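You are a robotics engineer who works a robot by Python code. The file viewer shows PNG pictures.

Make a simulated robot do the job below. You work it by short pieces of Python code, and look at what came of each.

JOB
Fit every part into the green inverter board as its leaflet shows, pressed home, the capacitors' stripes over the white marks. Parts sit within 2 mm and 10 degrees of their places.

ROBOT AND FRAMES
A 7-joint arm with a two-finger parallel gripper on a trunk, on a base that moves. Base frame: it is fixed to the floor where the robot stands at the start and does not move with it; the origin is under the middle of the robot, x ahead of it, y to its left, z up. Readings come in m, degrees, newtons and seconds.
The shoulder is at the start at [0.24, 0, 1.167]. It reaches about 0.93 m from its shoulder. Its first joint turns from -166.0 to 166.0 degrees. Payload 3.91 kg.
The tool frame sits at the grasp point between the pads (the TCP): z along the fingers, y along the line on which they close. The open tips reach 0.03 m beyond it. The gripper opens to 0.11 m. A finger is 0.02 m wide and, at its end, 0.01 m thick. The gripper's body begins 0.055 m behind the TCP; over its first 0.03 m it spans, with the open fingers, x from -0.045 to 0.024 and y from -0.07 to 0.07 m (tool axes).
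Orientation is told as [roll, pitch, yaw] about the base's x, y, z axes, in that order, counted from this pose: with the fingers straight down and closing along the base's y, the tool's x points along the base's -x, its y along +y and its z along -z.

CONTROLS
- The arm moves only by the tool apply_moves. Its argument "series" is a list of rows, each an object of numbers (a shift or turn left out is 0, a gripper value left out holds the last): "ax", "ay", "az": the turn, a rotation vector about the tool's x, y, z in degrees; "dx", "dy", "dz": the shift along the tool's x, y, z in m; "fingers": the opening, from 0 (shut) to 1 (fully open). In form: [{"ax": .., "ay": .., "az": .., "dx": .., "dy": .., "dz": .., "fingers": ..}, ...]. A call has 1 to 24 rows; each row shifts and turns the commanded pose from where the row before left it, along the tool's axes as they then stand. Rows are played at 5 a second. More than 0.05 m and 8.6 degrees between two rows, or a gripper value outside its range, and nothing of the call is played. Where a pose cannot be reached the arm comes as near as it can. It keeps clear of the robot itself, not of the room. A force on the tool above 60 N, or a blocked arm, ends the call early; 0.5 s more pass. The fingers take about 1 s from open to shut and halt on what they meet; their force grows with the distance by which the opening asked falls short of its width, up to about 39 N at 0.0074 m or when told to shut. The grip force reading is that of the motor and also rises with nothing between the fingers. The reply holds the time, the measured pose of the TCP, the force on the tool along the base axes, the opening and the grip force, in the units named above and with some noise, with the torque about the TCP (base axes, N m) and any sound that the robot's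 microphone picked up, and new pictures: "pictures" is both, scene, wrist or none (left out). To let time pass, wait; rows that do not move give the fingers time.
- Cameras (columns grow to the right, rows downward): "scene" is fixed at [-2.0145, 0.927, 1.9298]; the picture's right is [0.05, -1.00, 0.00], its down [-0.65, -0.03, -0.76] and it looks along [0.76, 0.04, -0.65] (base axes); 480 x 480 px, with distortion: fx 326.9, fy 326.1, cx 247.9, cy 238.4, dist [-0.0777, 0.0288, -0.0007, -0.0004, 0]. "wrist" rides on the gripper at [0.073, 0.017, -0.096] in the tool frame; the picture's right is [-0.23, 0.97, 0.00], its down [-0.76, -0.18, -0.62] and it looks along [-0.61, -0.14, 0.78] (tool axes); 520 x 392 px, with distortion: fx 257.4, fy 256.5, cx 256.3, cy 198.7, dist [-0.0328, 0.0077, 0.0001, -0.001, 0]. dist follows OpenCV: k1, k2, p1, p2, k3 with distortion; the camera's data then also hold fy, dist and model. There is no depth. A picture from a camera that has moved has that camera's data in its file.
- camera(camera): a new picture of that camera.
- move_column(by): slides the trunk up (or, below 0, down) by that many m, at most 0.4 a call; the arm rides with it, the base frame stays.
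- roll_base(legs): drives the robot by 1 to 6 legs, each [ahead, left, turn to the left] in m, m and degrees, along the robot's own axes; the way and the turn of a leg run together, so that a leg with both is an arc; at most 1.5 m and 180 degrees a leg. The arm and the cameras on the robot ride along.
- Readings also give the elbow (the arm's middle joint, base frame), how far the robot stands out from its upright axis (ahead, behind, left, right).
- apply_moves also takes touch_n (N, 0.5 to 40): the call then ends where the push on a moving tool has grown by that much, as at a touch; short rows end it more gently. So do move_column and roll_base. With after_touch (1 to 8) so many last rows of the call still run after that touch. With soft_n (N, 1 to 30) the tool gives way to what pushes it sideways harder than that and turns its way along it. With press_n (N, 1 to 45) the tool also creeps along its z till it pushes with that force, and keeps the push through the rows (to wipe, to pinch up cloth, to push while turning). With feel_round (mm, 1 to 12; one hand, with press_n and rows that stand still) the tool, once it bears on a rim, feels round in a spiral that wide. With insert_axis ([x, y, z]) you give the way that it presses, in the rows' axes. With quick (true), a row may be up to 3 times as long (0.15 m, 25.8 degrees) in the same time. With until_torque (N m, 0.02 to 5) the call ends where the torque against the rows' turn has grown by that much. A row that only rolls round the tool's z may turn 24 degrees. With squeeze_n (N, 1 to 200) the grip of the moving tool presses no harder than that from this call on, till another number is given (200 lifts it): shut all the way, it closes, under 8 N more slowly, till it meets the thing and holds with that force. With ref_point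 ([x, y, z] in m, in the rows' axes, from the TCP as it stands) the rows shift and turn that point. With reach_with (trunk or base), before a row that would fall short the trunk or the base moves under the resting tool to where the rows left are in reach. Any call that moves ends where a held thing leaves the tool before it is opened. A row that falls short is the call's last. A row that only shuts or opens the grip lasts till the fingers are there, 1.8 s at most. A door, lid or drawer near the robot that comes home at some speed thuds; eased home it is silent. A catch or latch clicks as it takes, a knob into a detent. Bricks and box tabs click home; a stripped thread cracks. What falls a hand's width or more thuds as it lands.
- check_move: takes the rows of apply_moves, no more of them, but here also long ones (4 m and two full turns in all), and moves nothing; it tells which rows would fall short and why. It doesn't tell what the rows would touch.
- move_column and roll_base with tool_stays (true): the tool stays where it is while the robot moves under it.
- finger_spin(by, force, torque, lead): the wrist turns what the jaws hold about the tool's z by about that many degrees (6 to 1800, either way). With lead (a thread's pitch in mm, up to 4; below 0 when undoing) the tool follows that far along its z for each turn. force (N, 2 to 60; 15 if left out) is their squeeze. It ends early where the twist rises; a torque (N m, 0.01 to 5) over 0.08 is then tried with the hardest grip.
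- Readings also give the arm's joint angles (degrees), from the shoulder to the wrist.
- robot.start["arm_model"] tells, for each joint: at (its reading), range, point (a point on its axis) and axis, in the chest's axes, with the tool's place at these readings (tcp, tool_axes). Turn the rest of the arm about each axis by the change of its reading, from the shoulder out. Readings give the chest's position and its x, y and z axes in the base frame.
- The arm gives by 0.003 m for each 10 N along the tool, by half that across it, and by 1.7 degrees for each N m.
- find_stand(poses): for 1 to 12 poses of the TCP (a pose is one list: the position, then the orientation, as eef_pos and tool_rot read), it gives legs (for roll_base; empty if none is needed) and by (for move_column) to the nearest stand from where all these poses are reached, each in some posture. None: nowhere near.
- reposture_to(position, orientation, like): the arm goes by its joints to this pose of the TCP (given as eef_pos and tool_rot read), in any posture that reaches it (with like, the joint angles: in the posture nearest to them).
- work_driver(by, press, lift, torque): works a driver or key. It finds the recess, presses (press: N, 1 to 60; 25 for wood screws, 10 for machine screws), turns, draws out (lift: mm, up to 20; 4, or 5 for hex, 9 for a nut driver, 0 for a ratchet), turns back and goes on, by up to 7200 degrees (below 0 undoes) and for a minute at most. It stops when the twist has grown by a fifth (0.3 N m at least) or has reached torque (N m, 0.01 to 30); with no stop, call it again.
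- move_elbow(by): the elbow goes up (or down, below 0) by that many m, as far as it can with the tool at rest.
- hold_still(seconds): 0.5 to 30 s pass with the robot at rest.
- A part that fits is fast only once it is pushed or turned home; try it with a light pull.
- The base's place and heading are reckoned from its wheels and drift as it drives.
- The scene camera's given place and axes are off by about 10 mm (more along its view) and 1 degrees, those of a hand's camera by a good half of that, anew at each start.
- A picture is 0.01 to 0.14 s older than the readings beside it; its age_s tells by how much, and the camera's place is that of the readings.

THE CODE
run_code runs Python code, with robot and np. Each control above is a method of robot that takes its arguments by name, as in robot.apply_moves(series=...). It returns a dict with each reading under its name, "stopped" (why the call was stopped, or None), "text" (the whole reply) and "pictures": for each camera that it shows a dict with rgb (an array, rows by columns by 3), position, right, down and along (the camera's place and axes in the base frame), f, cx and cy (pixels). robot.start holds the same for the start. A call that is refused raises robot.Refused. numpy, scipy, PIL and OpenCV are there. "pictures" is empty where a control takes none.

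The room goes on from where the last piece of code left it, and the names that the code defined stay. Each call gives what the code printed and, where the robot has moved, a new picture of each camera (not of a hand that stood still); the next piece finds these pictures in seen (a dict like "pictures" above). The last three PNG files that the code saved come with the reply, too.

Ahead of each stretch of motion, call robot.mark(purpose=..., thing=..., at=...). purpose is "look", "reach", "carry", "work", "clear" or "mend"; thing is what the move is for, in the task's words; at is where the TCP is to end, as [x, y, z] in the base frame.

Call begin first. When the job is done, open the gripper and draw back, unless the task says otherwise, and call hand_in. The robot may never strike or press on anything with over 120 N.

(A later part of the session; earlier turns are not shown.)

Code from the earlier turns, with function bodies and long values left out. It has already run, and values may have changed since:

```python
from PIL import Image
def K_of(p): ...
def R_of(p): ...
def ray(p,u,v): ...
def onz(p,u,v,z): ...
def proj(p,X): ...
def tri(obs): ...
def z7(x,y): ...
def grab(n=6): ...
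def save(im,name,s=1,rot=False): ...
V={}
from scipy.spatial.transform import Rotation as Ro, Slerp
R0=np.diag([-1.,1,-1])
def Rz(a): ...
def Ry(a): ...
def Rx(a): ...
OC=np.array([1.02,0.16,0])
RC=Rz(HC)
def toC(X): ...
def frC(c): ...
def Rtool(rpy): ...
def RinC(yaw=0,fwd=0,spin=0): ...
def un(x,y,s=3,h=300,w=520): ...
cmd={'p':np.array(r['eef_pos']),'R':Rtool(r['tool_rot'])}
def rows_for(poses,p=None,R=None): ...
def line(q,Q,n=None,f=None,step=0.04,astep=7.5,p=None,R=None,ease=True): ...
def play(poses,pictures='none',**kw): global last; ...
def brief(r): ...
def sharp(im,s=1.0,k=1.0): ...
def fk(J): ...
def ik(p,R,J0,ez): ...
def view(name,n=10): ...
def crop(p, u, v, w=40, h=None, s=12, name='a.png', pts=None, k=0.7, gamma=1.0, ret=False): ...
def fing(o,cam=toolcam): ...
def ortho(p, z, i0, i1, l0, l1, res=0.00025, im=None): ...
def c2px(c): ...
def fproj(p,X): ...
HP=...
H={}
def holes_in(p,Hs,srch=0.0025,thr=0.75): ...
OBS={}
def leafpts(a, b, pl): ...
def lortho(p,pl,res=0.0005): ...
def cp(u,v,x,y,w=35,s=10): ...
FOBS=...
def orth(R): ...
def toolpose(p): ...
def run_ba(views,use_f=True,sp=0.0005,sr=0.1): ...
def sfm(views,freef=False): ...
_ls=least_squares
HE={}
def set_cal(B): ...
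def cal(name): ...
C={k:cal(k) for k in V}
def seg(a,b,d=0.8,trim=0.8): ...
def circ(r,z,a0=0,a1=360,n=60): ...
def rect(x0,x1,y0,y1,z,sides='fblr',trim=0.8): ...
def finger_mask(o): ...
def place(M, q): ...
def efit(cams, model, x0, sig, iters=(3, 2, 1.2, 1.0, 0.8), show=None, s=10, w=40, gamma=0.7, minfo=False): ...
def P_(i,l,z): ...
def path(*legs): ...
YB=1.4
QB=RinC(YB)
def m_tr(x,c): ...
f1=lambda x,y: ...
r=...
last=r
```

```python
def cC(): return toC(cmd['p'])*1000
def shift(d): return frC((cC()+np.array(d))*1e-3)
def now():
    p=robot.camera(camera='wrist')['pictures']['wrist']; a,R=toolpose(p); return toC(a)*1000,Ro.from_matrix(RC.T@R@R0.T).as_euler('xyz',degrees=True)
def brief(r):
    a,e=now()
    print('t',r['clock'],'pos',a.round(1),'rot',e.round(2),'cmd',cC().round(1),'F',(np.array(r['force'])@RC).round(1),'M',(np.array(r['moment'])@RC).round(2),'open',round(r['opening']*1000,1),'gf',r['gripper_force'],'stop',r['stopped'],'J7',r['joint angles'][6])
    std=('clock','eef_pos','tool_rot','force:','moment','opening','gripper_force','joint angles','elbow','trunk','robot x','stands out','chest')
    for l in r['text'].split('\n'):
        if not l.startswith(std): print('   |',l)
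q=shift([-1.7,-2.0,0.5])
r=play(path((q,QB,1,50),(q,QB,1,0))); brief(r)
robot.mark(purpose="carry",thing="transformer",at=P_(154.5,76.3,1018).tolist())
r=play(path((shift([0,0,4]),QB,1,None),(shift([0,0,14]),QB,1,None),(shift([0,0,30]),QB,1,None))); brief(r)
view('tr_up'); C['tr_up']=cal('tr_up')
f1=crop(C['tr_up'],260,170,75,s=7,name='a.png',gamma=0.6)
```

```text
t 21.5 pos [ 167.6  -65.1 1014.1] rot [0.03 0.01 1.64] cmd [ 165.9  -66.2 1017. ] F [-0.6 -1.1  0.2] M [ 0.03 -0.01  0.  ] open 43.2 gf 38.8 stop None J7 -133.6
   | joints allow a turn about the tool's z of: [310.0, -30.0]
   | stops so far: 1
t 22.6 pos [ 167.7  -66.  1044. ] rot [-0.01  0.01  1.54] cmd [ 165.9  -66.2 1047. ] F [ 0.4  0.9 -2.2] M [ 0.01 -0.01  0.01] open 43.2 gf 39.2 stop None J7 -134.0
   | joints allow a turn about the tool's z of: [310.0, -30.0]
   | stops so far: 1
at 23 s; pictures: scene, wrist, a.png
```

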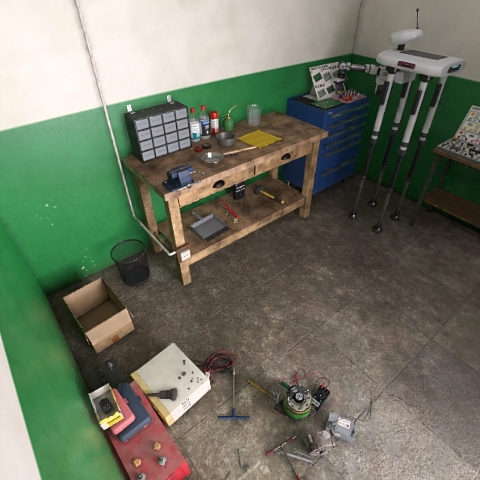

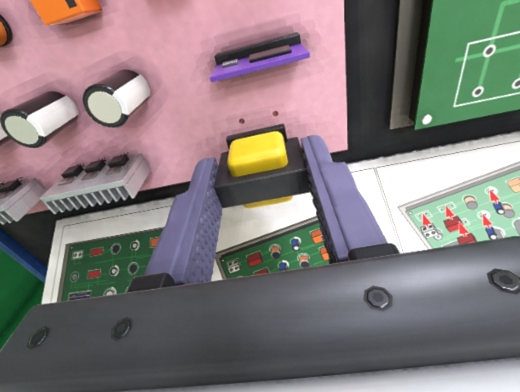

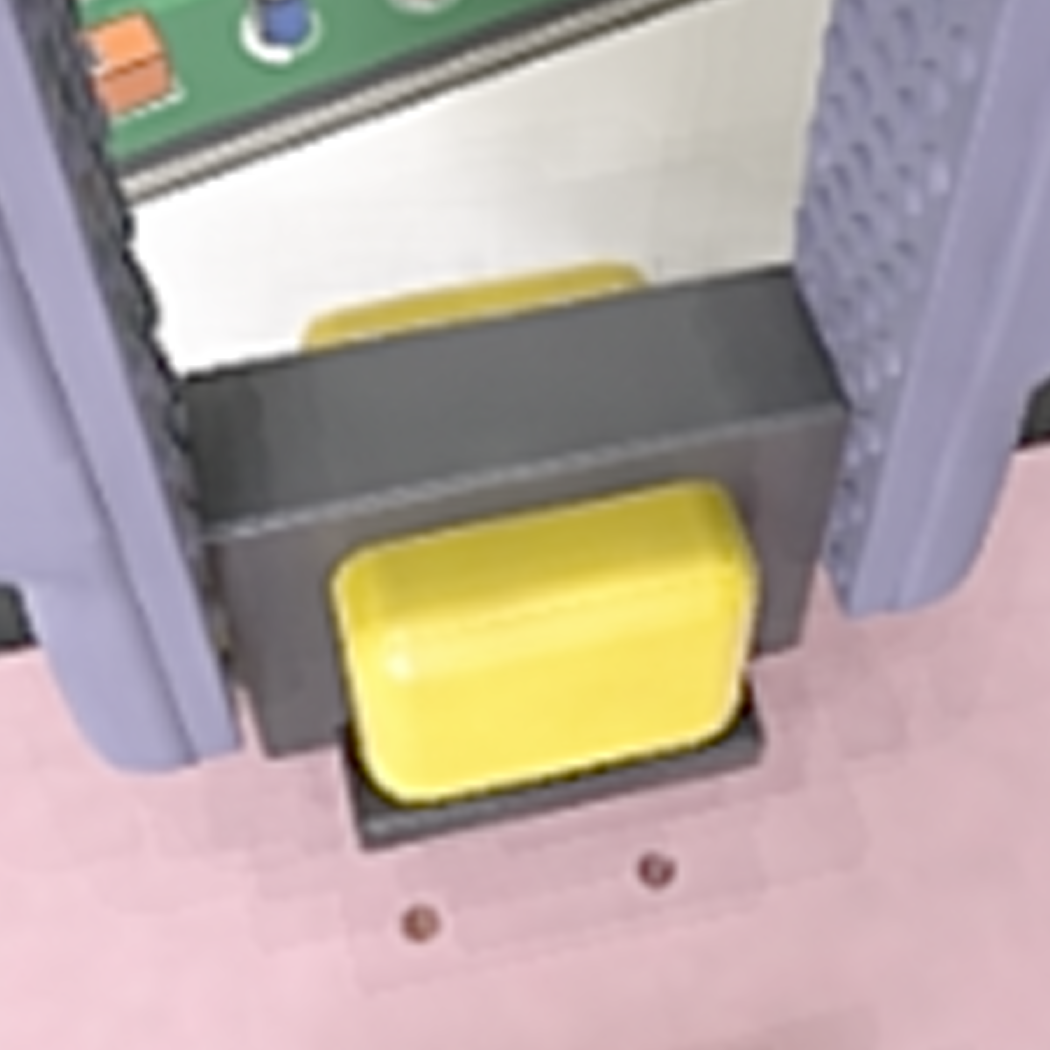

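```python
def handcam(name):
    q=dict(V[name]); R=RinC(0); cR=R@HE['R']; q.update(position=OC+R@HE['tc'],right=cR[:,0],down=cR[:,1],along=cR[:,2]); return q
hc=handcam('tr_up')
for nm,px,z in [('tBL',(178,378),-5.8),('tBR',(797,265),-5.8),('tFR',(850,402),-5.8),('tFL',(205,532),-5.8),('cFL',(268,758),-37.6),('cFR',(803,650),-37.6),('bFL',(365,852),-37.6),('bFR',(765,760),-37.6)]:
    print(nm,np.round(toC(onz(hc,*f1(*px),z/1000))*1000,1))
for px in [(421,923),(656,871)]: print('foam hole',[np.round(toC(onz(C['tr_up'],*f1(*px),z))*1000,1) for z in (0.9765,)])
off=now()[0]-cC(); print(off)
ZB=HE['zb']*1000
def tgt(k): return np.mean([H[(k,i)] for i in range(len(HP[k]))],0)*1000
t=tgt('tr'); goal=np.array([t[0],t[1],ZB+37.6+11]); g=goal-np.array([1.6,1.2,-2.6])
r=play(path((P_(160,5,1056),QB,2,None),(P_(g[0],g[1]-15,1050),QB,2,None),(P_(g[0],g[1],1040),QB,1,None),(P_(*g),QB,1,None),(P_(*g),QB,1,None))); brief(r); print(goal)
view('tr_h')
save(V['tr_h']['rgb'][:300],'a.png',3,True)
```

```text
tBL [ 5.3 21.5 -5.8]
tBR [  5.2 -20.7  -5.8]
tFR [ -6.6 -20.4  -5.8]
tFL [-6.8 21.2 -5.8]
cFL [ -7.   21.2 -37.6]
cFR [ -7.6 -20.6 -37.6]
bFL [-15.9  15.4 -37.6]
bFR [-15.8 -14.9 -37.6]
foam hole [array([156.4, -54.3, 976.5])]
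foam hole [array([156.8, -75.6, 976.5])]
[ 1.8167  0.1622 -3.0073]
t 24.4 pos [ 153.2   75.6 1028.1] rot [-0.04  0.01  1.64] cmd [ 152.9   75.1 1029.4] F [-0.1 -0.9  0.2] M [ 0.   -0.01  0.01] open 43.2 gf 39.4 stop None J7 -116.2
   | joints allow a turn about the tool's z of: [290.0, -50.0]
   | stops so far: 1
[ 154.5326   76.3281 1026.78  ]
at 24 s; pictures: scene, wrist, a.png
```

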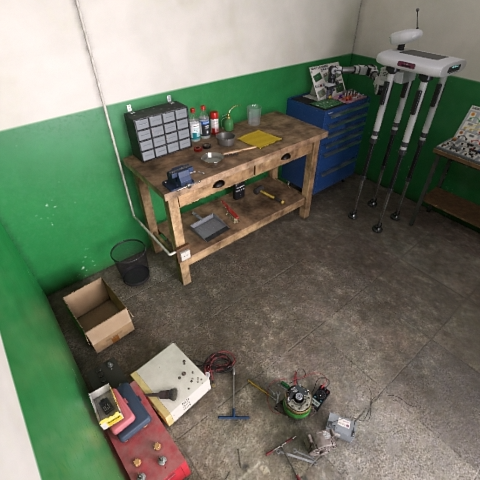

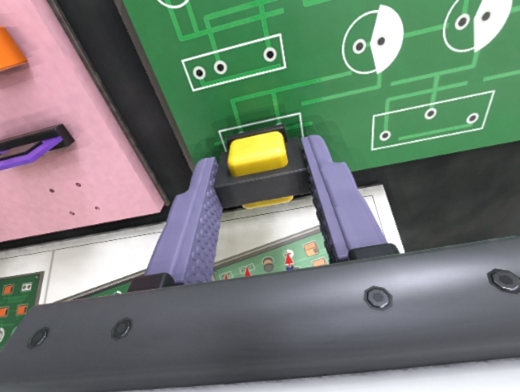

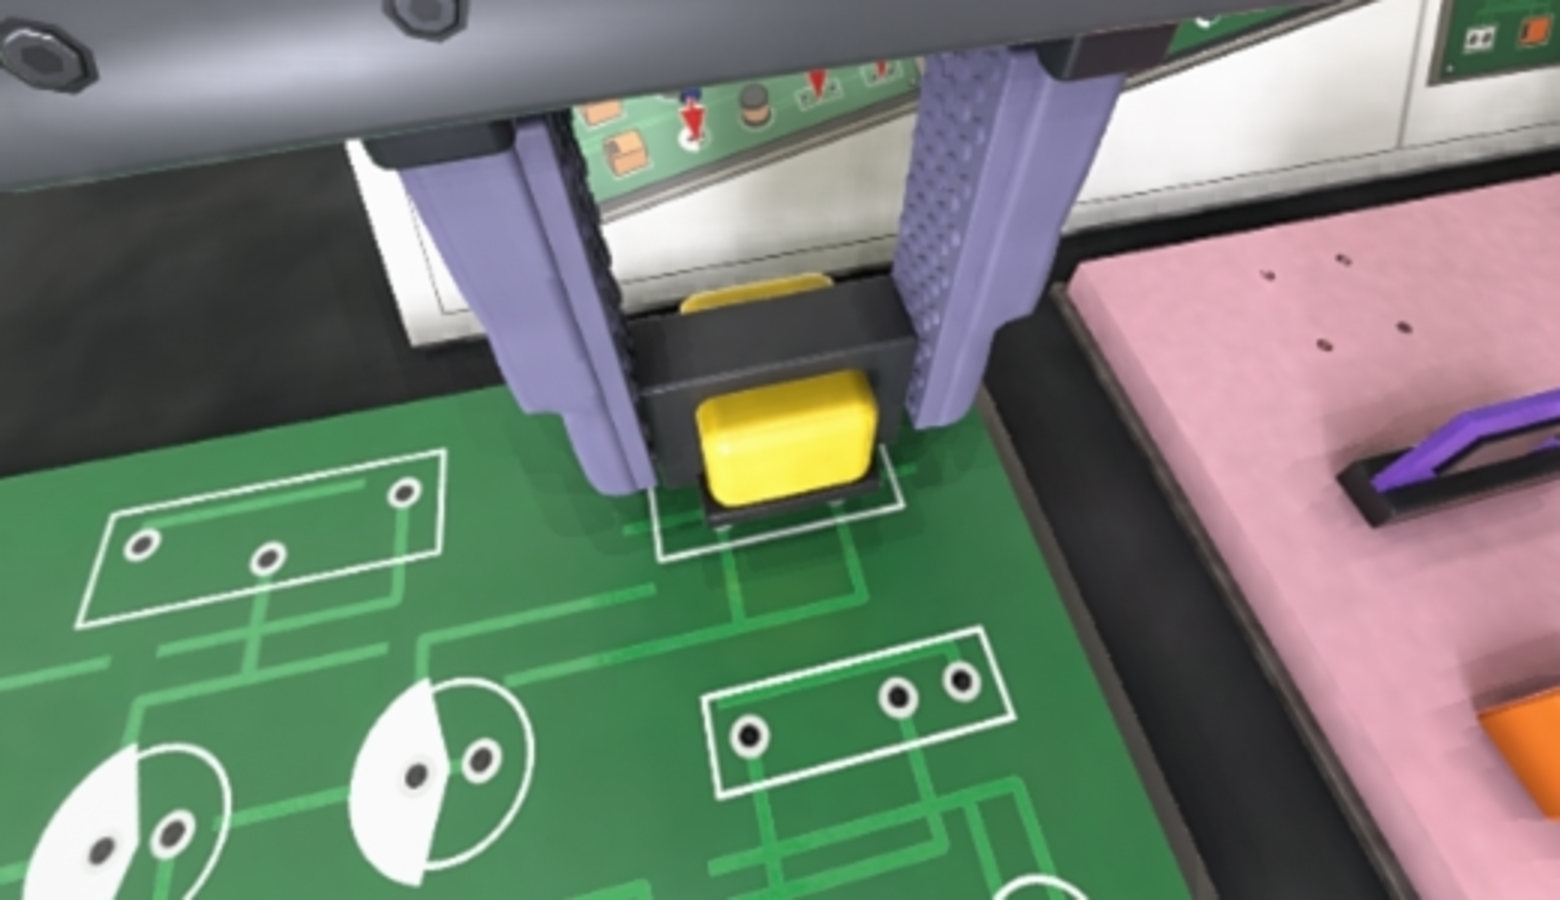

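```python
OBS['tr_h']=holes_in(cal('tr_h'),H); print(list(OBS['tr_h']))
OBS['tr_up']=holes_in(cal('tr_up'),H); print(list(OBS['tr_up']))
for v in ('tr_h','tr_up'):
  for k,uv in OBS[v].items(): print(v,k,np.round((toC(onz(cal(v),*uv,HE['zb']))-H[k])*1000,2)[:2])
FOBS+= [(0.0546,1,1,cp(260,170,162,766,75,7)),(0.0546,-1,1,cp(260,170,918,600,75,7)),(0.0432,1,1,cp(260,170,243,750,75,7)),(0.0432,-1,1,cp(260,170,846,618,75,7))]
def least_squares(f,x0,**kw):
    if kw.get('loss')=='soft_l1' and kw.get('max_nfev')==40: return _ls(f,x0,method='lm')
    return _ls(f,x0,**kw)
BV=['a','leaf','t0','t1','t2','tr_h','tr_up']
B1=run_ba(BV,True,sp=0.0004,sr=0.05); set_cal(B1)
C={k:cal(k) for k in V}
def blob(p,u,v,r=5):
    im=p['rgb'].mean(2)
    for it in range(3):
        x0,y0=int(round(u)),int(round(v)); yy_,xx_=np.mgrid[y0-r:y0+r+1,x0-r:x0+r+1]; pt=im[y0-r:y0+r+1,x0-r:x0+r+1]
        w=np.clip(np.median(pt)-pt-12,0,None); u,v=(w*xx_).sum()/w.sum(),(w*yy_).sum()/w.sum()
    return u,v
for a,b in [((421,923),(1325,345)),((656,871),(1404,327))]:
    X,e=tri([(C['tr_up'],*blob(C['tr_up'],*f1(*a))),(C['tr_h'],*blob(C['tr_h'],*un(*b)))]); print(np.round(toC(X)*1000,2),e)
print([np.round(toC(onz(C['tr_h'],*blob(C['tr_h'],*un(*b)),X[2]))*1000,2) for b in [(1268,275),(1343,260)]])
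print(toC(C['tr_h']['tp'])*1000,tgt('tr'))
```

```text
[('hs2', 0), ('hs2', 1), ('hs2', 2), ('c3', 0), ('c3', 1), ('c4', 0), ('c4', 1), ('mod', 0), ('mod', 1), ('mod', 2)]
[('tr', 1), ('tr', 3)]
tr_h ('hs2', 0) [0.93 1.35]
tr_h ('hs2', 1) [0.93 1.4 ]
tr_h ('hs2', 2) [0.86 1.43]
tr_h ('c3', 0) [0.97 1.44]
tr_h ('c3', 1) [0.96 1.42]
tr_h ('c4', 0) [0.97 1.47]
tr_h ('c4', 1) [1.04 1.43]
tr_h ('mod', 0) [0.99 1.53]
tr_h ('mod', 1) [1.01 1.46]
tr_h ('mod', 2) [1.   1.57]
tr_up ('tr', 1) [ 0.63 -1.59]
tr_up ('tr', 3) [ 0.87 -1.59]
he [-3.95 -2.62  7.53  0.04 -0.08  0.3 ] sd [0.4  0.21 0.54 0.07 0.13 0.07]
base [-3.26  2.21  0.24] fing [-0.09  0.71 -0.52] bz [-8.08  0.02  0.03] 0.71
[[-0.06 -0.08 -0.1  -0.    0.01 -0.  ]
 [ 0.06  0.08 -0.06 -0.01  0.    0.  ]
 [-0.47  0.02  0.23  0.02  0.02  0.01]
 [ 0.41 -0.24  0.57  0.    0.   -0.02]
 [ 0.36  0.44 -0.55 -0.02 -0.03 -0.01]
 [ 0.25 -0.46 -0.46 -0.01 -0.02  0.  ]
 [-0.59  0.22  0.39  0.01  0.02  0.01]]
{'ha': 0.19, 'la': 0.21, 'lleaf': 0.21, 'lt0': 0.19, 'ht1': 0.29, 'lt1': 0.19, 'ht2': 0.22, 'lt2': 0.26, 'htr_h': 0.14, 'htr_up': 0.21, 'f': 1.03, 'p': 0.27}
[157.44 -53.49 973.48] [array([0. , 0.1]), array([-0., -0.])]
[157.92 -75.38 973.49] [array([0.1, 0.2]), array([-0.1, -0.2])]
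[array([179.09, -53.17, 973.49]), array([180.05, -74.93, 973.49])]
[ 153.1214   75.0807 1027.6479] [155.7783  77.3269 976.9156]
at 24 s; pictures: none, as the robot has not moved
```

```python
def locate(name,verbose=True):
    p=cal(name); ob=holes_in(p,H,0.003); OBS[name]=ob; ks=list(ob)
    if len(ks)<2: print('few holes',ks); C[name]=p; return p
    X=frC(np.array([H[k] for k in ks])); U=np.array([ob[k] for k in ks]); cR=R_of(p)
    def f(x):
        R=Ro.from_rotvec(x[3:],degrees=True).as_matrix(); 
        r=((c2px((X-(p['tp']+x[:3]*1e-3+R@(p['position']-p['tp'])))@(R@cR))-U)/0.15).ravel()
        return np.r_[np.sign(r)*np.sqrt(8*np.log1p(r*r/8)),x[:3]/1.0,x[3:]/0.05]
    s=_ls(f,np.zeros(6),method='lm'); x=s.x; R=Ro.from_rotvec(x[3:],degrees=True).as_matrix(); q=dict(p)
    q['position']=p['tp']+x[:3]*1e-3+R@(p['position']-p['tp']); q['tp']=p['tp']+x[:3]*1e-3; q['tR']=R@p['tR']
    for k in('right','down','along'): q[k]=R@p[k]
    C[name]=q
    if verbose: print(' located',name,(toC(q['tp'])*1000).round(2),'corr',(x[:3]@RC).round(2),'n',len(ks),'rms',round(float(np.sqrt(np.mean(s.fun[:-6]**2))*0.15),2),'yaw',round(Ro.from_matrix(RC.T@q['tR']@R0.T).as_euler('xyz',degrees=True)[2],2))
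    return q
ZB=HE['zb']*1000
q=shift([1.6,1.9,-2.5])
r=play(path((q,QB,1,None),(q,QB,1,None))); brief(r)
view('tr_h2'); p=locate('tr_h2')
f1=crop(p,260,150,60,s=8,name='a.png',gamma=0.6)
```

```text
t 25.1 pos [ 154.4   77.3 1026.7] rot [-0.06 -0.11  1.64] cmd [ 154.5   77.  1026.9] F [ 0.3 -0.3 -1.5] M [-0.02  0.02 -0.02] open 43.2 gf 38.9 stop None J7 -116.2
   | joints allow a turn about the tool's z of: [290.0, -50.0]
   | stops so far: 1
 located tr_h2 [ 154.77   76.5  1025.63] corr [ 0.35 -0.75 -1.03] n 10 rms 0.06 yaw 1.63
at 25 s; pictures: scene, wrist, a.png
```

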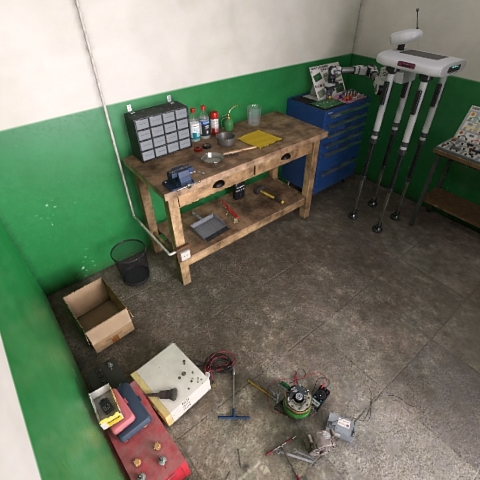

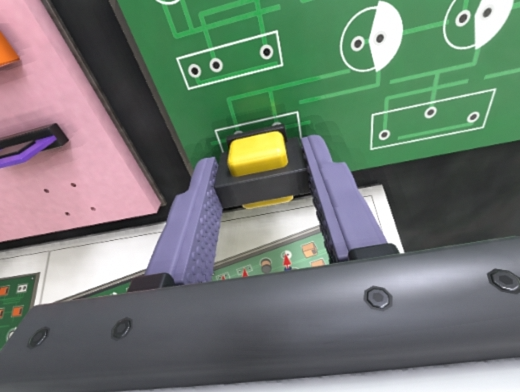

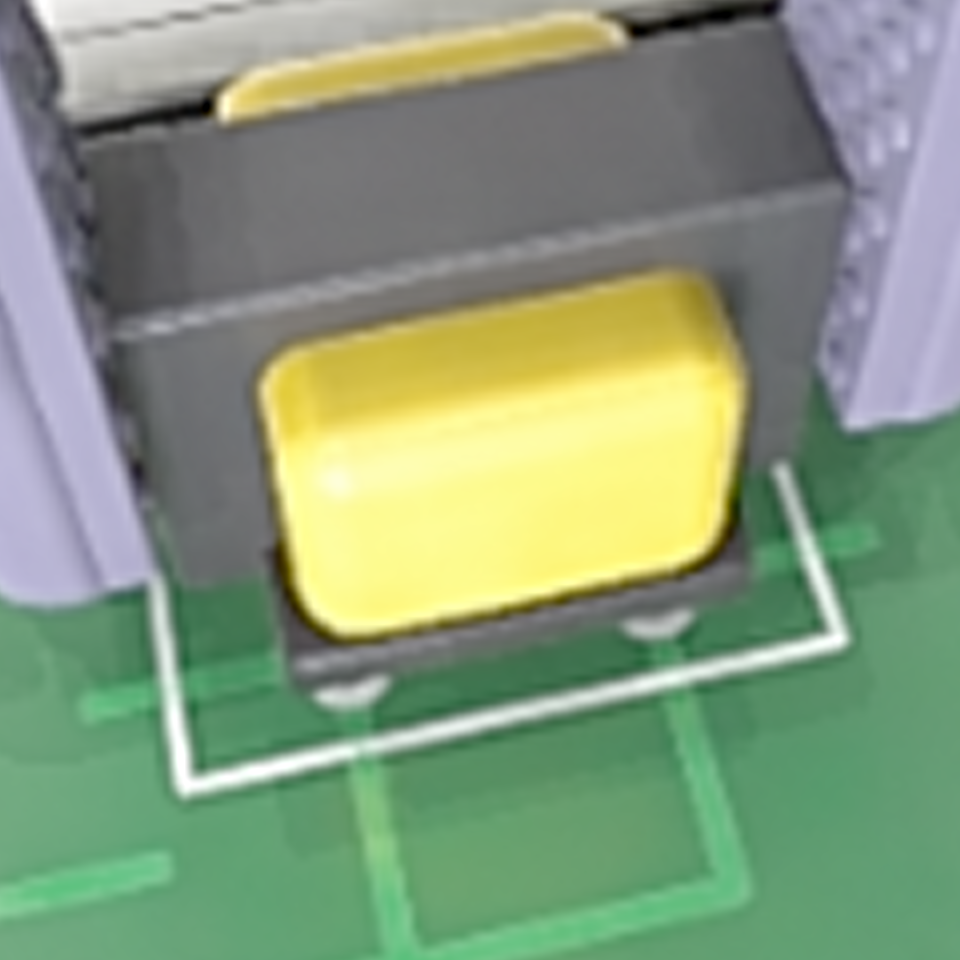

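```python
robot.mark(purpose="work",thing="transformer: press it home in the board",at=P_(154.7,77,1017.5).tolist())
c0=cC()
def play(poses,pictures='none',**kw):
    global last
    e0=np.array(last['eef_pos'])
    r=robot.apply_moves(series=rows_for(poses),pictures=pictures,**kw)
    if r['stopped'] or 'commanded pose is now' in r['text']:
        cmd['p']=np.array(r['eef_pos']); cmd['R']=Rtool(r['tool_rot'])
    else:
        cmd['p']=poses[-1][0].copy(); cmd['R']=poses[-1][1].copy()
    last=r; return r
r=play(path((shift([0,0.5,-1.5]),QB,1,None),(shift([0,0.5,-10]),QB,6,None)),touch_n=6); brief(r); print(r['text'])
view('tr_i'); p=locate('tr_i')
f1=crop(p,260,150,60,s=8,name='a.png',gamma=0.6)
```

```text
t 27.0 pos [ 154.6   77.4 1019.1] rot [-0.01 -0.02  1.64] cmd [ 154.7   76.8 1019.5] F [-1.9 -2.  -4.8] M [ 0.01 -0.01 -0.03] open 43.2 gf 38.8 stop stopped in row 7: the force on the tool changed by as much as was asked; the commanded pose now lies on the row's line, as far along as the tool got J7 -116.0
   | joints allow a turn about the tool's z of: [290.0, -50.0]
   | heard: snap
   | stops so far: 1
   | stopped in row 7: the force on the tool changed by as much as was asked; the commanded pose now lies on the row's line, as far along as the tool got
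clock: 27.0
eef_pos: [1.0836, 0.3206, 1.0195]
tool_rot: [0.0, 0.1, 43.5]
force: [-0.1, -2.8, -4.8]
moment: [0.01, 0.0, -0.03]
opening: 0.0432
gripper_force: 38.8
joint angles: [43.9, 97.4, -87.1, 108.9, -82.0, 90.4, -116.0]
elbow: [1.1596, -0.034, 1.2191]
joints allow a turn about the tool's z of: [290.0, -50.0]
trunk travel left (down, up): [-0.685, -0.003]
robot x, y, heading: [0.6217, -0.2213, 42.3]
stands out: [0.752, 0.34, 0.34, 0.34]
chest position: [0.7275, -0.1256, 1.1702]
chest axes: [[0.7404, 0.6721, -0.0001], [-0.6721, 0.7404, 0.0001], [0.0001, 0.0, 1.0]]
heard: snap
stops so far: 1
stopped in row 7: the force on the tool changed by as much as was asked; the commanded pose now lies on the row's line, as far along as the tool got
 located tr_i [ 154.55   77.37 1019.25] corr [-0.07 -0.05  0.12] n 10 rms 0.05 yaw 1.63
at 27 s; pictures: scene, wrist, a.png
```

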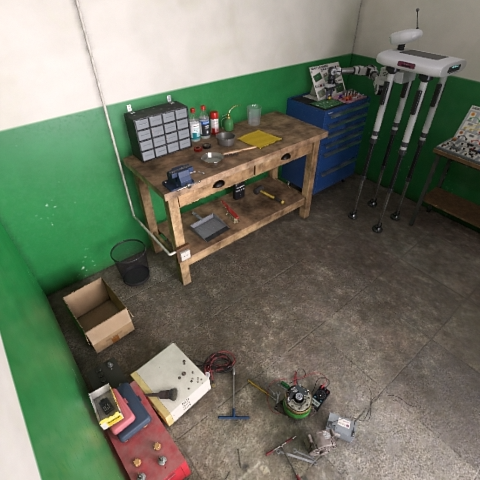

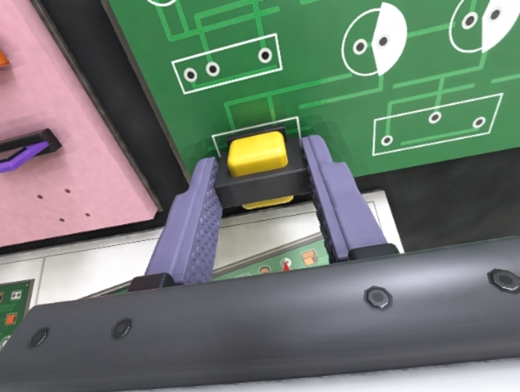

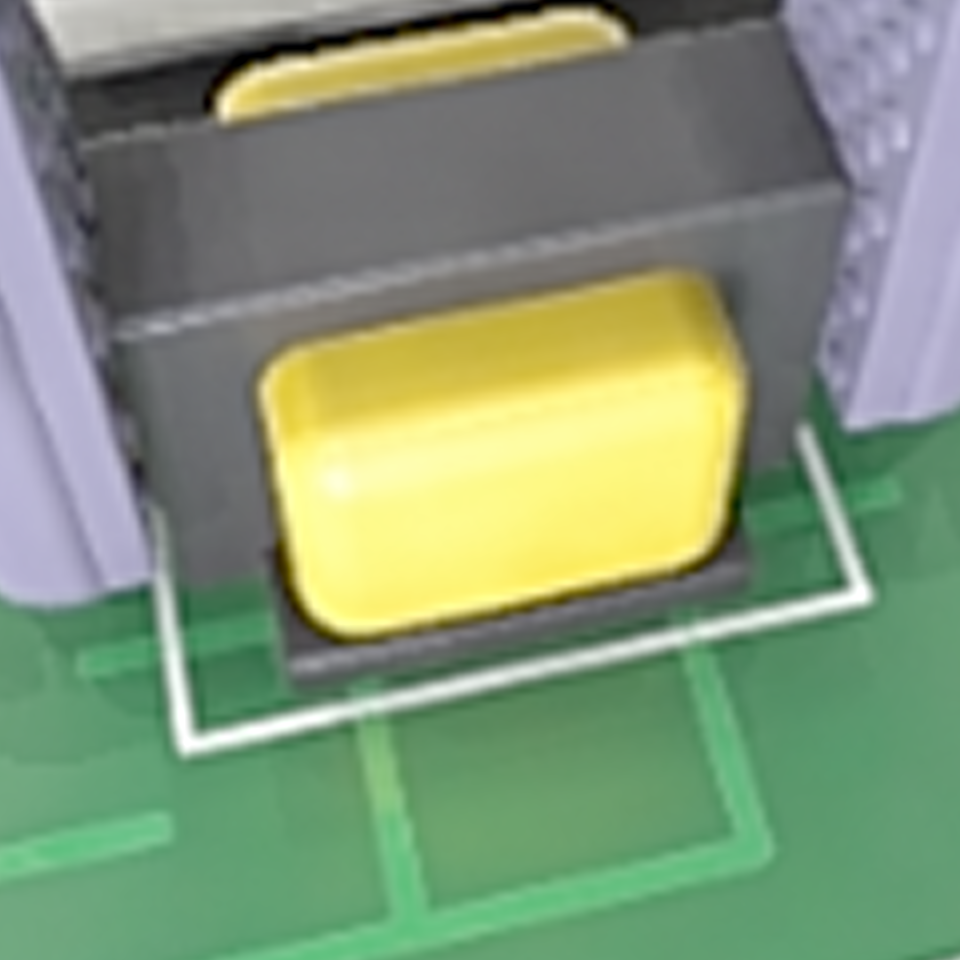

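```python
def hold(n): return (cmd['p'],cmd['R'],n,None)
q=shift([0,0,-5.5]); r=play(path((q,QB,2,None),(q,QB,2,None))); brief(r)
view('tr_p'); p=locate('tr_p')
q=shift([0,0,5.5]); r=play(path((q,QB,2,None),(q,QB,2,None))); brief(r)
view('tr_q'); p=locate('tr_q')
Image.fromarray(np.hstack([crop(C[k],260,150,50,s=8,ret=True,gamma=0.6) for k in('tr_p','tr_q')])).save('a.png')
```

```text
t 27.8 pos [ 154.5   77.3 1018.9] rot [-0.02  0.    1.64] cmd [ 154.7   76.8 1014. ] F [-7.5 -4.6  4. ] M [ 0.08  0.02 -0.07] open 43.2 gf 38.4 stop None J7 -116.1
   | mean force: [-2.56, -7.09, 4.49]
   | joints allow a turn about the tool's z of: [290.0, -50.0]
   | stops so far: 1
 located tr_p [ 154.45   77.25 1019.08] corr [-0.06 -0.08  0.18] n 10 rms 0.05 yaw 1.63
t 28.9 pos [ 155.    78.6 1022.7] rot [-0.1   0.3   1.65] cmd [ 154.7   76.8 1019.5] F [-1.  -1.4 -1.8] M [-0.05  0.07  0.02] open 43.2 gf 39.0 stop None J7 -116.2
   | mean force: [-1.17, -4.48, -3.38]
   | joints allow a turn about the tool's z of: [290.0, -50.0]
   | heard: pop
   | stops so far: 1
 located tr_q [ 155.26   77.95 1022.23] corr [ 0.26 -0.64 -0.42] n 10 rms 0.06 yaw 1.61
at 29 s; pictures: scene, wrist, a.png
```

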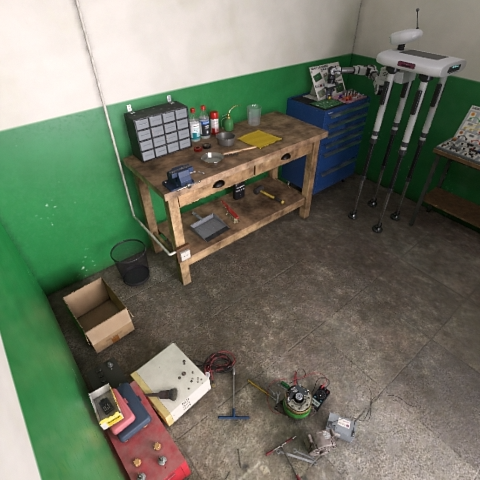

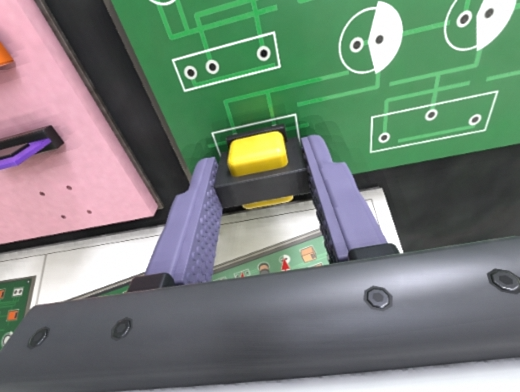

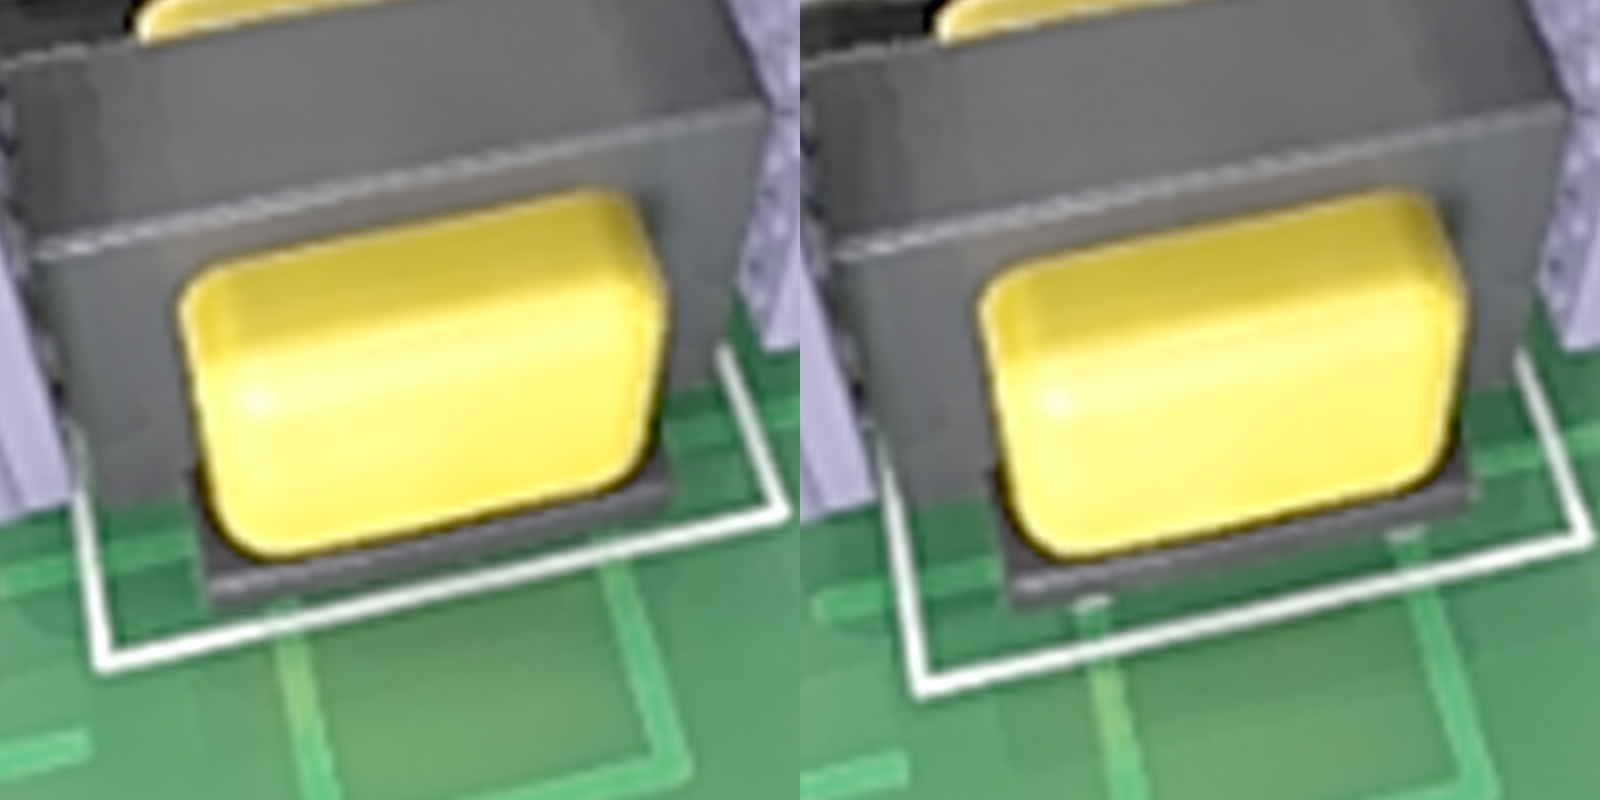

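```python
robot.mark(purpose="mend",thing="transformer: lift clear and press home again",at=P_(154.5,77.3,1019).tolist())
q=shift([-0.6,-0.7,4.0]); r=play(path((q,QB,1,None),(q,QB,2,None))); brief(r)
view('tr_h3'); p=locate('tr_h3')
print(toC(p['tp'])*1000-cC())
```

```text
t 29.6 pos [ 156.5   77.4 1026.4] rot [-0.03 -0.08  1.63] cmd [ 154.1   76.1 1023.5] F [-0.8 -0.  -2. ] M [-0.01 -0.    0.  ] open 43.2 gf 39.0 stop None J7 -116.3
   | mean force: [-0.2, -0.27, -1.08]
   | joints allow a turn about the tool's z of: [290.0, -50.0]
   | stops so far: 1
 located tr_h3 [ 155.98   77.35 1026.05] corr [-0.5  -0.05 -0.36] n 10 rms 0.05 yaw 1.63
[1.851  1.2543 2.5488]
at 30 s; pictures: scene, wrist
```

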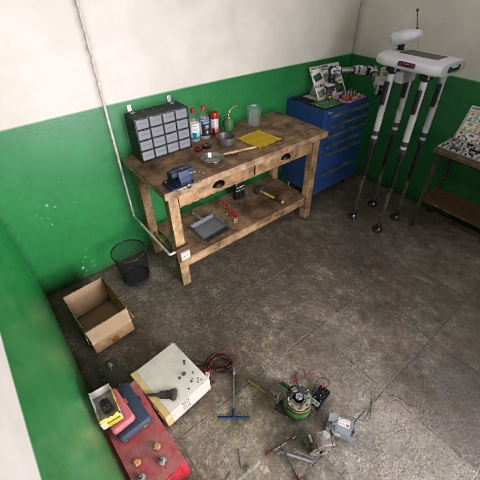

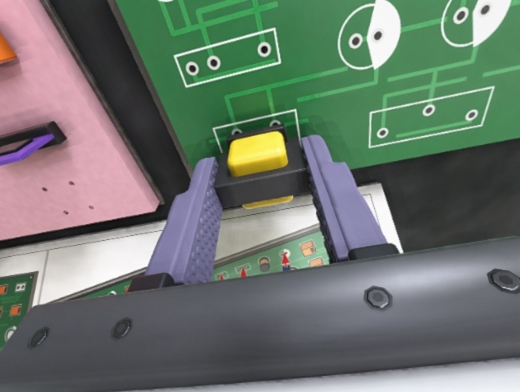

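```python
robot.mark(purpose="work",thing="transformer: press it home in the board",at=P_(154.5,77.3,1019).tolist())
seat=cC()+np.array([154.55,77.33,1019.2])-toC(p['tp'])*1000
Pc=lambda v:frC(np.array(v)*1e-3)
r=play(path((Pc(seat+[0,0,6]),QB,1,None),(Pc(seat),QB,3,None),(Pc(seat+[-2.5,-0.6,-7.5]),QB,3,None),(Pc(seat+[-2.5,-0.6,-7.5]),QB,2,None))); brief(r)
view('tr_p2'); p=locate('tr_p2')
```

```text
t 31.5 pos [ 153.6   76.7 1019.9] rot [ 0.   -0.23  1.58] cmd [ 150.2   75.5 1009.2] F [ 7.9  1.6 14. ] M [-0.07  0.07  0.05] open 43.2 gf 38.8 stop None J7 -115.9
   | mean force: [5.76, 6.51, 13.84]
   | joints allow a turn about the tool's z of: [290.0, -50.0]
   | heard: snap
   | stops so far: 1
 located tr_p2 [ 154.25   77.2  1019.09] corr [ 0.61  0.54 -0.8 ] n 10 rms 0.04 yaw 1.6
at 32 s; pictures: scene, wrist
```

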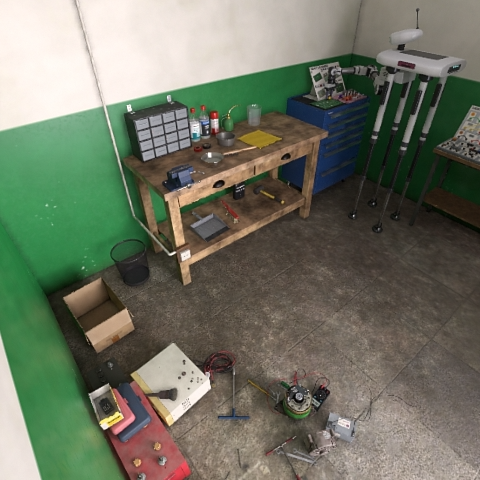

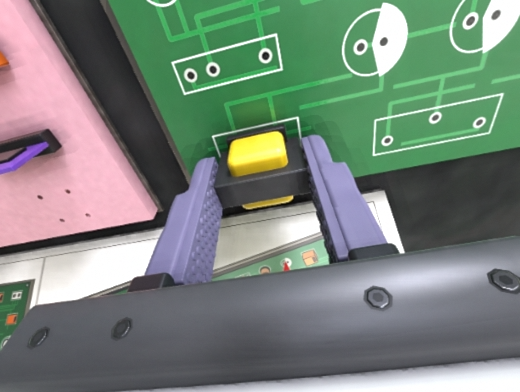

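```python
q=Pc(seat+[0,0,0.6]); r=play(path((q,QB,2,None),(q,QB,3,None))); brief(r)
view('tr_q2'); p=locate('tr_q2')
```

```text
t 32.6 pos [ 153.8   76.7 1019.8] rot [-0.03 -0.11  1.58] cmd [ 152.7   76.1 1017.3] F [ 3.3 -1.5 -1.7] M [ 0.   -0.08 -0.02] open 43.2 gf 39.3 stop None J7 -115.9
   | mean force: [2.48, 0.21, -2.16]
   | joints allow a turn about the tool's z of: [290.0, -50.0]
   | stops so far: 1
 located tr_q2 [ 154.37   77.25 1019.08] corr [ 0.59  0.56 -0.76] n 10 rms 0.04 yaw 1.6
at 33 s; pictures: scene, wrist
```

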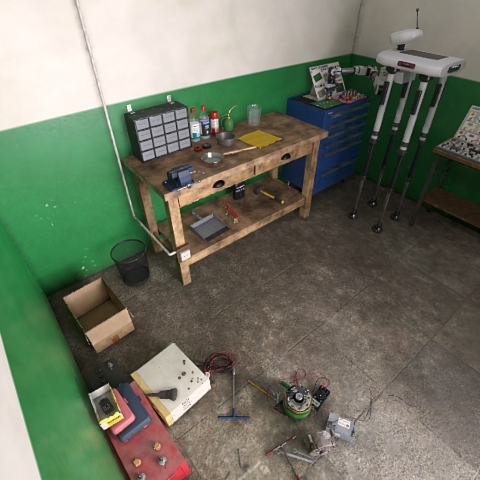

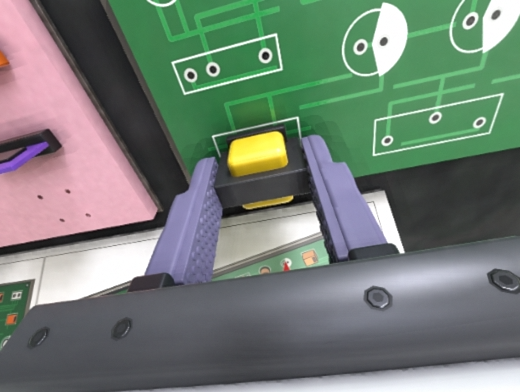

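```python
C.update({k:cal(k) for k in BV+['tr_g0']})
g1=crop(C['tr_up'],95,180,62,45,s=10,name='a.png',gamma=0.9)
g2=crop(C['t2'],85,180,90,40,s=9,name='b.png',gamma=0.9)
g3=crop(C['t0'],75,28,80,30,s=10,name='c.png',gamma=0.8)
```

```text
at 33 s; pictures: a.png, b.png, c.png
```

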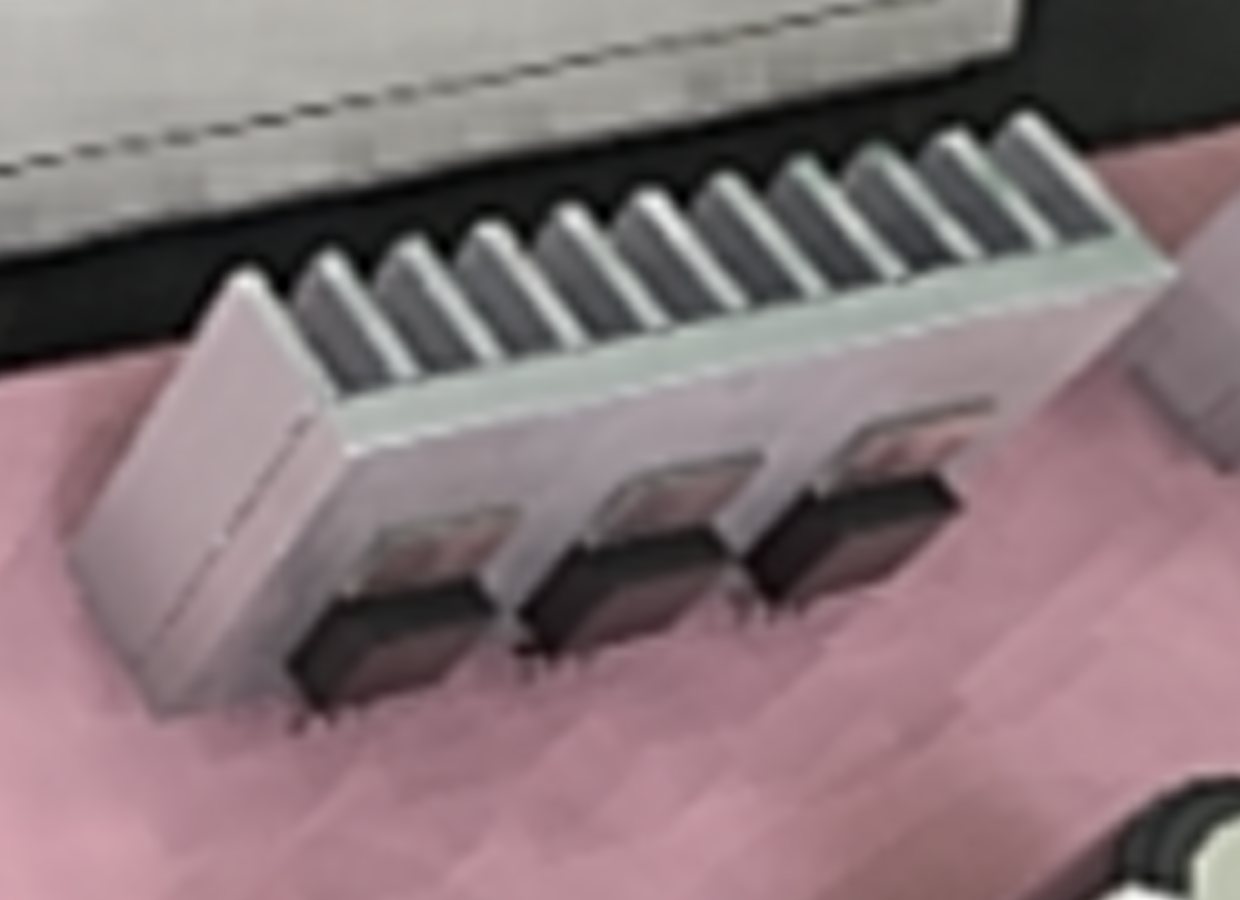

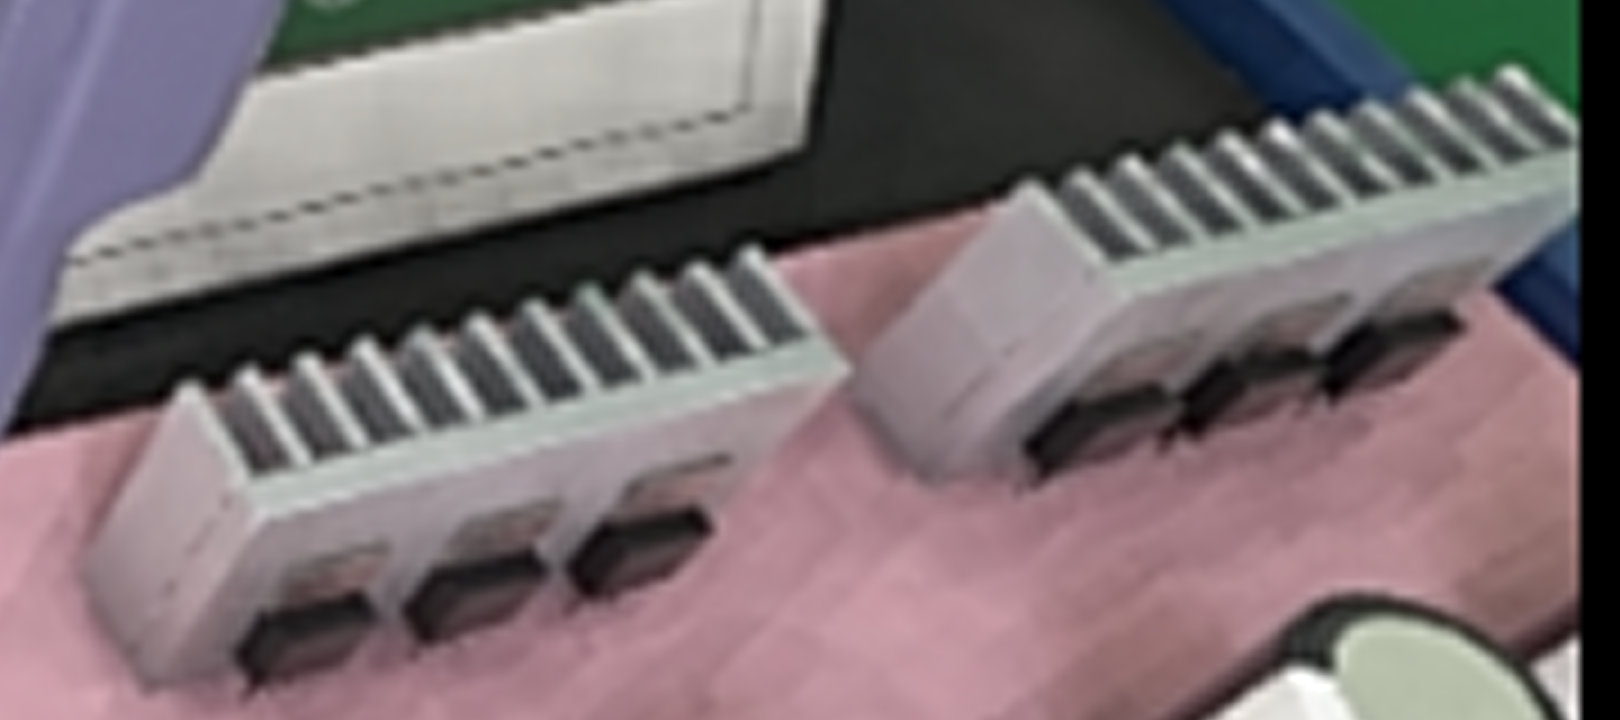

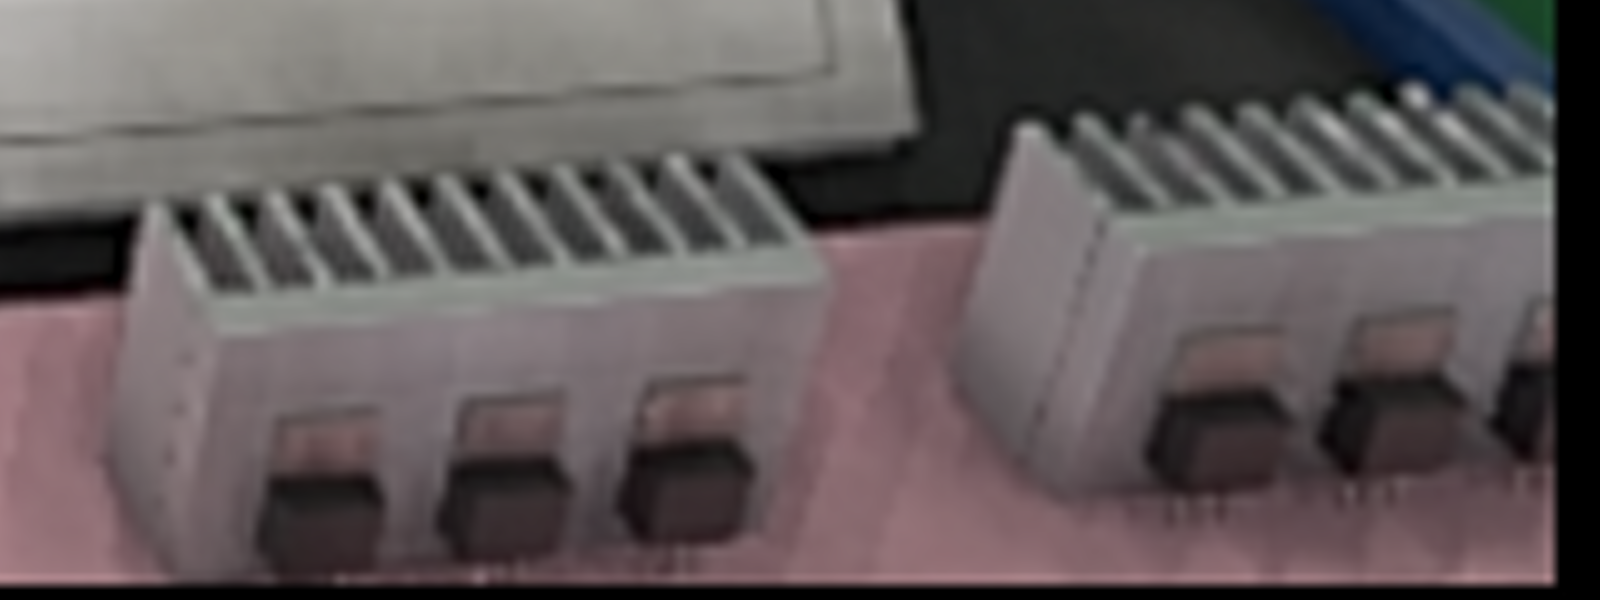

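```python
for nm,a,b,c in [('FL',(352,456),(262,520),(220,339)),('FR',(1178,272),(854,372),(827,279)),('BL',(232,272),(176,388),(145,205)),('BR',(1034,108),(764,245),(742,156)),('bFL',(165,716),(148,690),None),('bBL',(66,555),(84,577),(106,462)),
   ('2FL',None,(1132,301),(1145,253)),('2BL',None,(1014,186),(1014,127)),('2bFL',(1225,468),(932,480),(1068,497))]:
    o=[(C[k],*g(*px)) for k,g,px in(('tr_up',g1,a),('t2',g2,b),('t0',g3,c)) if px]
    X,e=tri(o); print(nm,np.round(toC(X)*1000,1),e)
```

```text
FL [ 166.1 -150.2 1005.9] [array([-0.3,  0.6]), array([ 0.4, -0.3]), array([-0.2, -0.1])]
FR [ 166.6 -208.1 1007.9] [array([-0.7,  0.5]), array([ 0.8, -0.3]), array([-0.3, -0.1])]
BL [ 180.5 -149.9 1005.7] [array([0.1, 0.1]), array([ 0. , -0.2]), array([-0.1,  0.1])]
BR [ 182.3 -211.5 1005.4] [array([-0.4,  0.2]), array([ 0.7, -0.5]), array([-0.3,  0.3])]
bFL [ 169.6 -155.1  965.1] [array([0.2, 0.2]), array([-0.1, -0.2])]
bBL [ 180.4 -150.6  971.4] [array([-0.2, -0.3]), array([ 0.6, -0.1]), array([-0.4,  0.4])]
2FL [ 167.5 -239.7 1007.6] [array([ 0.1, -0.1]), array([-0. ,  0.1])]
2BL [ 182.1 -238.9 1006.9] [array([ 0.2, -0.2]), array([-0.1,  0.2])]
2bFL [ 169.5 -242.9  971.6] [array([-0.4,  1. ]), array([ 0.3, -0.3]), array([-0.1, -0.6])]
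at 33 s; pictures: none, as the robot has not moved
```

```python
def glide(pts,Q=None,opens=None,v=190.,a=380.,rad=18.,start=None,turn=(0.15,0.85)):
    # pts: via points in commanded C mm; opens: list of (fraction of the way, opening mm)
    P=[cC() if start is None else np.array(start,float)]+[np.array(p,float) for p in pts]
    D=[P[0]]
    for i in range(1,len(P)-1):
        u=P[i-1]-P[i];w=P[i+1]-P[i];ru=min(rad,0.5*np.linalg.norm(u));rw=min(rad*1.5,0.5*np.linalg.norm(w))
        if abs(w[2])>np.linalg.norm(w[:2]): ru,rw=min(rad*1.5,0.5*np.linalg.norm(u)),min(rad,0.5*np.linalg.norm(w))
        A=P[i]+u/np.linalg.norm(u)*ru;B=P[i]+w/np.linalg.norm(w)*rw
        for t in np.linspace(0,1,12): D.append((1-t)**2*A+2*t*(1-t)*P[i]+t*t*B)
    D.append(P[-1]);D=np.array(D);s=np.r_[0,np.cumsum(np.linalg.norm(np.diff(D,axis=0),axis=1))];Lt=s[-1]
    vv=min(v,np.sqrt(Lt*a));T=Lt/vv+vv/a;n=max(1,int(np.ceil(T/0.2)));ta=vv/a
    R=cmd['R'];Q=R if Q is None else Q;rv=Ro.from_matrix(R.T@Q).as_rotvec()
    n=max(n,int(np.ceil(np.degrees(np.linalg.norm(rv))/7.8/(turn[1]-turn[0]))))
    out=[];opens=list(opens or [])
    for k in range(1,n+1):
        t=T*k/n
        d=0.5*a*t*t if t<ta else (Lt-0.5*a*(T-t)**2 if t>T-ta else 0.5*a*ta*ta+vv*(t-ta))
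        q=np.array([np.interp(d,s,D[:,j]) for j in range(3)]);o=None
        while opens and d>=opens[0][0]: o=opens.pop(0)[1]/110.1
        out.append((Pc(q),R@Ro.from_rotvec(rv*np.clip((k/n-turn[0])/(turn[1]-turn[0]),0,1)).as_matrix(),o))
    return out
def still(n,o=None,at=None):
    p,R=(cmd['p'],cmd['R']) if at is None else at[:2]
    return [(p,R,None if o is None else o/110.1)]*n
OFF=np.array([1.85,1.25,2.55])
robot.mark(purpose="clear",thing="transformer",at=P_(154.5,77,1050).tolist())
q=Pc(seat); r=play([(q,QB,52/110.1)]+still(1,52,(q,QB))); brief(r)
robot.mark(purpose="reach",thing="heat sink",at=P_(173.8,-180,1013).tolist())
g=glide([seat+[0,0,36],np.array([173.8,-180,1056])-OFF,np.array([173.8,-180,1047])-OFF],QB,opens=[(45,72)])
r=play(g+still(1,at=g[-1])); brief(r); print(len(g))
view('hA'); C['hA']=cal('hA')
save(V['hA']['rgb'][:300],'a.png',3,True)
```

```text
t 33.6 pos [ 154.1   78.2 1018.4] rot [ 0.02 -0.09  1.55] cmd [ 152.7   76.1 1016.7] F [ 0.5 -1.1  0.7] M [-0.01 -0.    0.01] open 52.3 gf 0.0 stop None J7 -115.8
   | joints allow a turn about the tool's z of: [290.0, -50.0]
   | stops so far: 1
t 36.3 pos [ 172.2 -179.  1048.9] rot [ 0.07 -0.1   1.62] cmd [ 172.  -181.3 1044.4] F [ 0.2 -0.5 -0.5] M [ 0.05 -0.02  0.01] open 72.4 gf 0.0 stop None J7 -149.9
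   | joints allow a turn about the tool's z of: [330.0, -20.0]
   | stops so far: 1
11
at 36 s; pictures: scene, wrist, a.png
```

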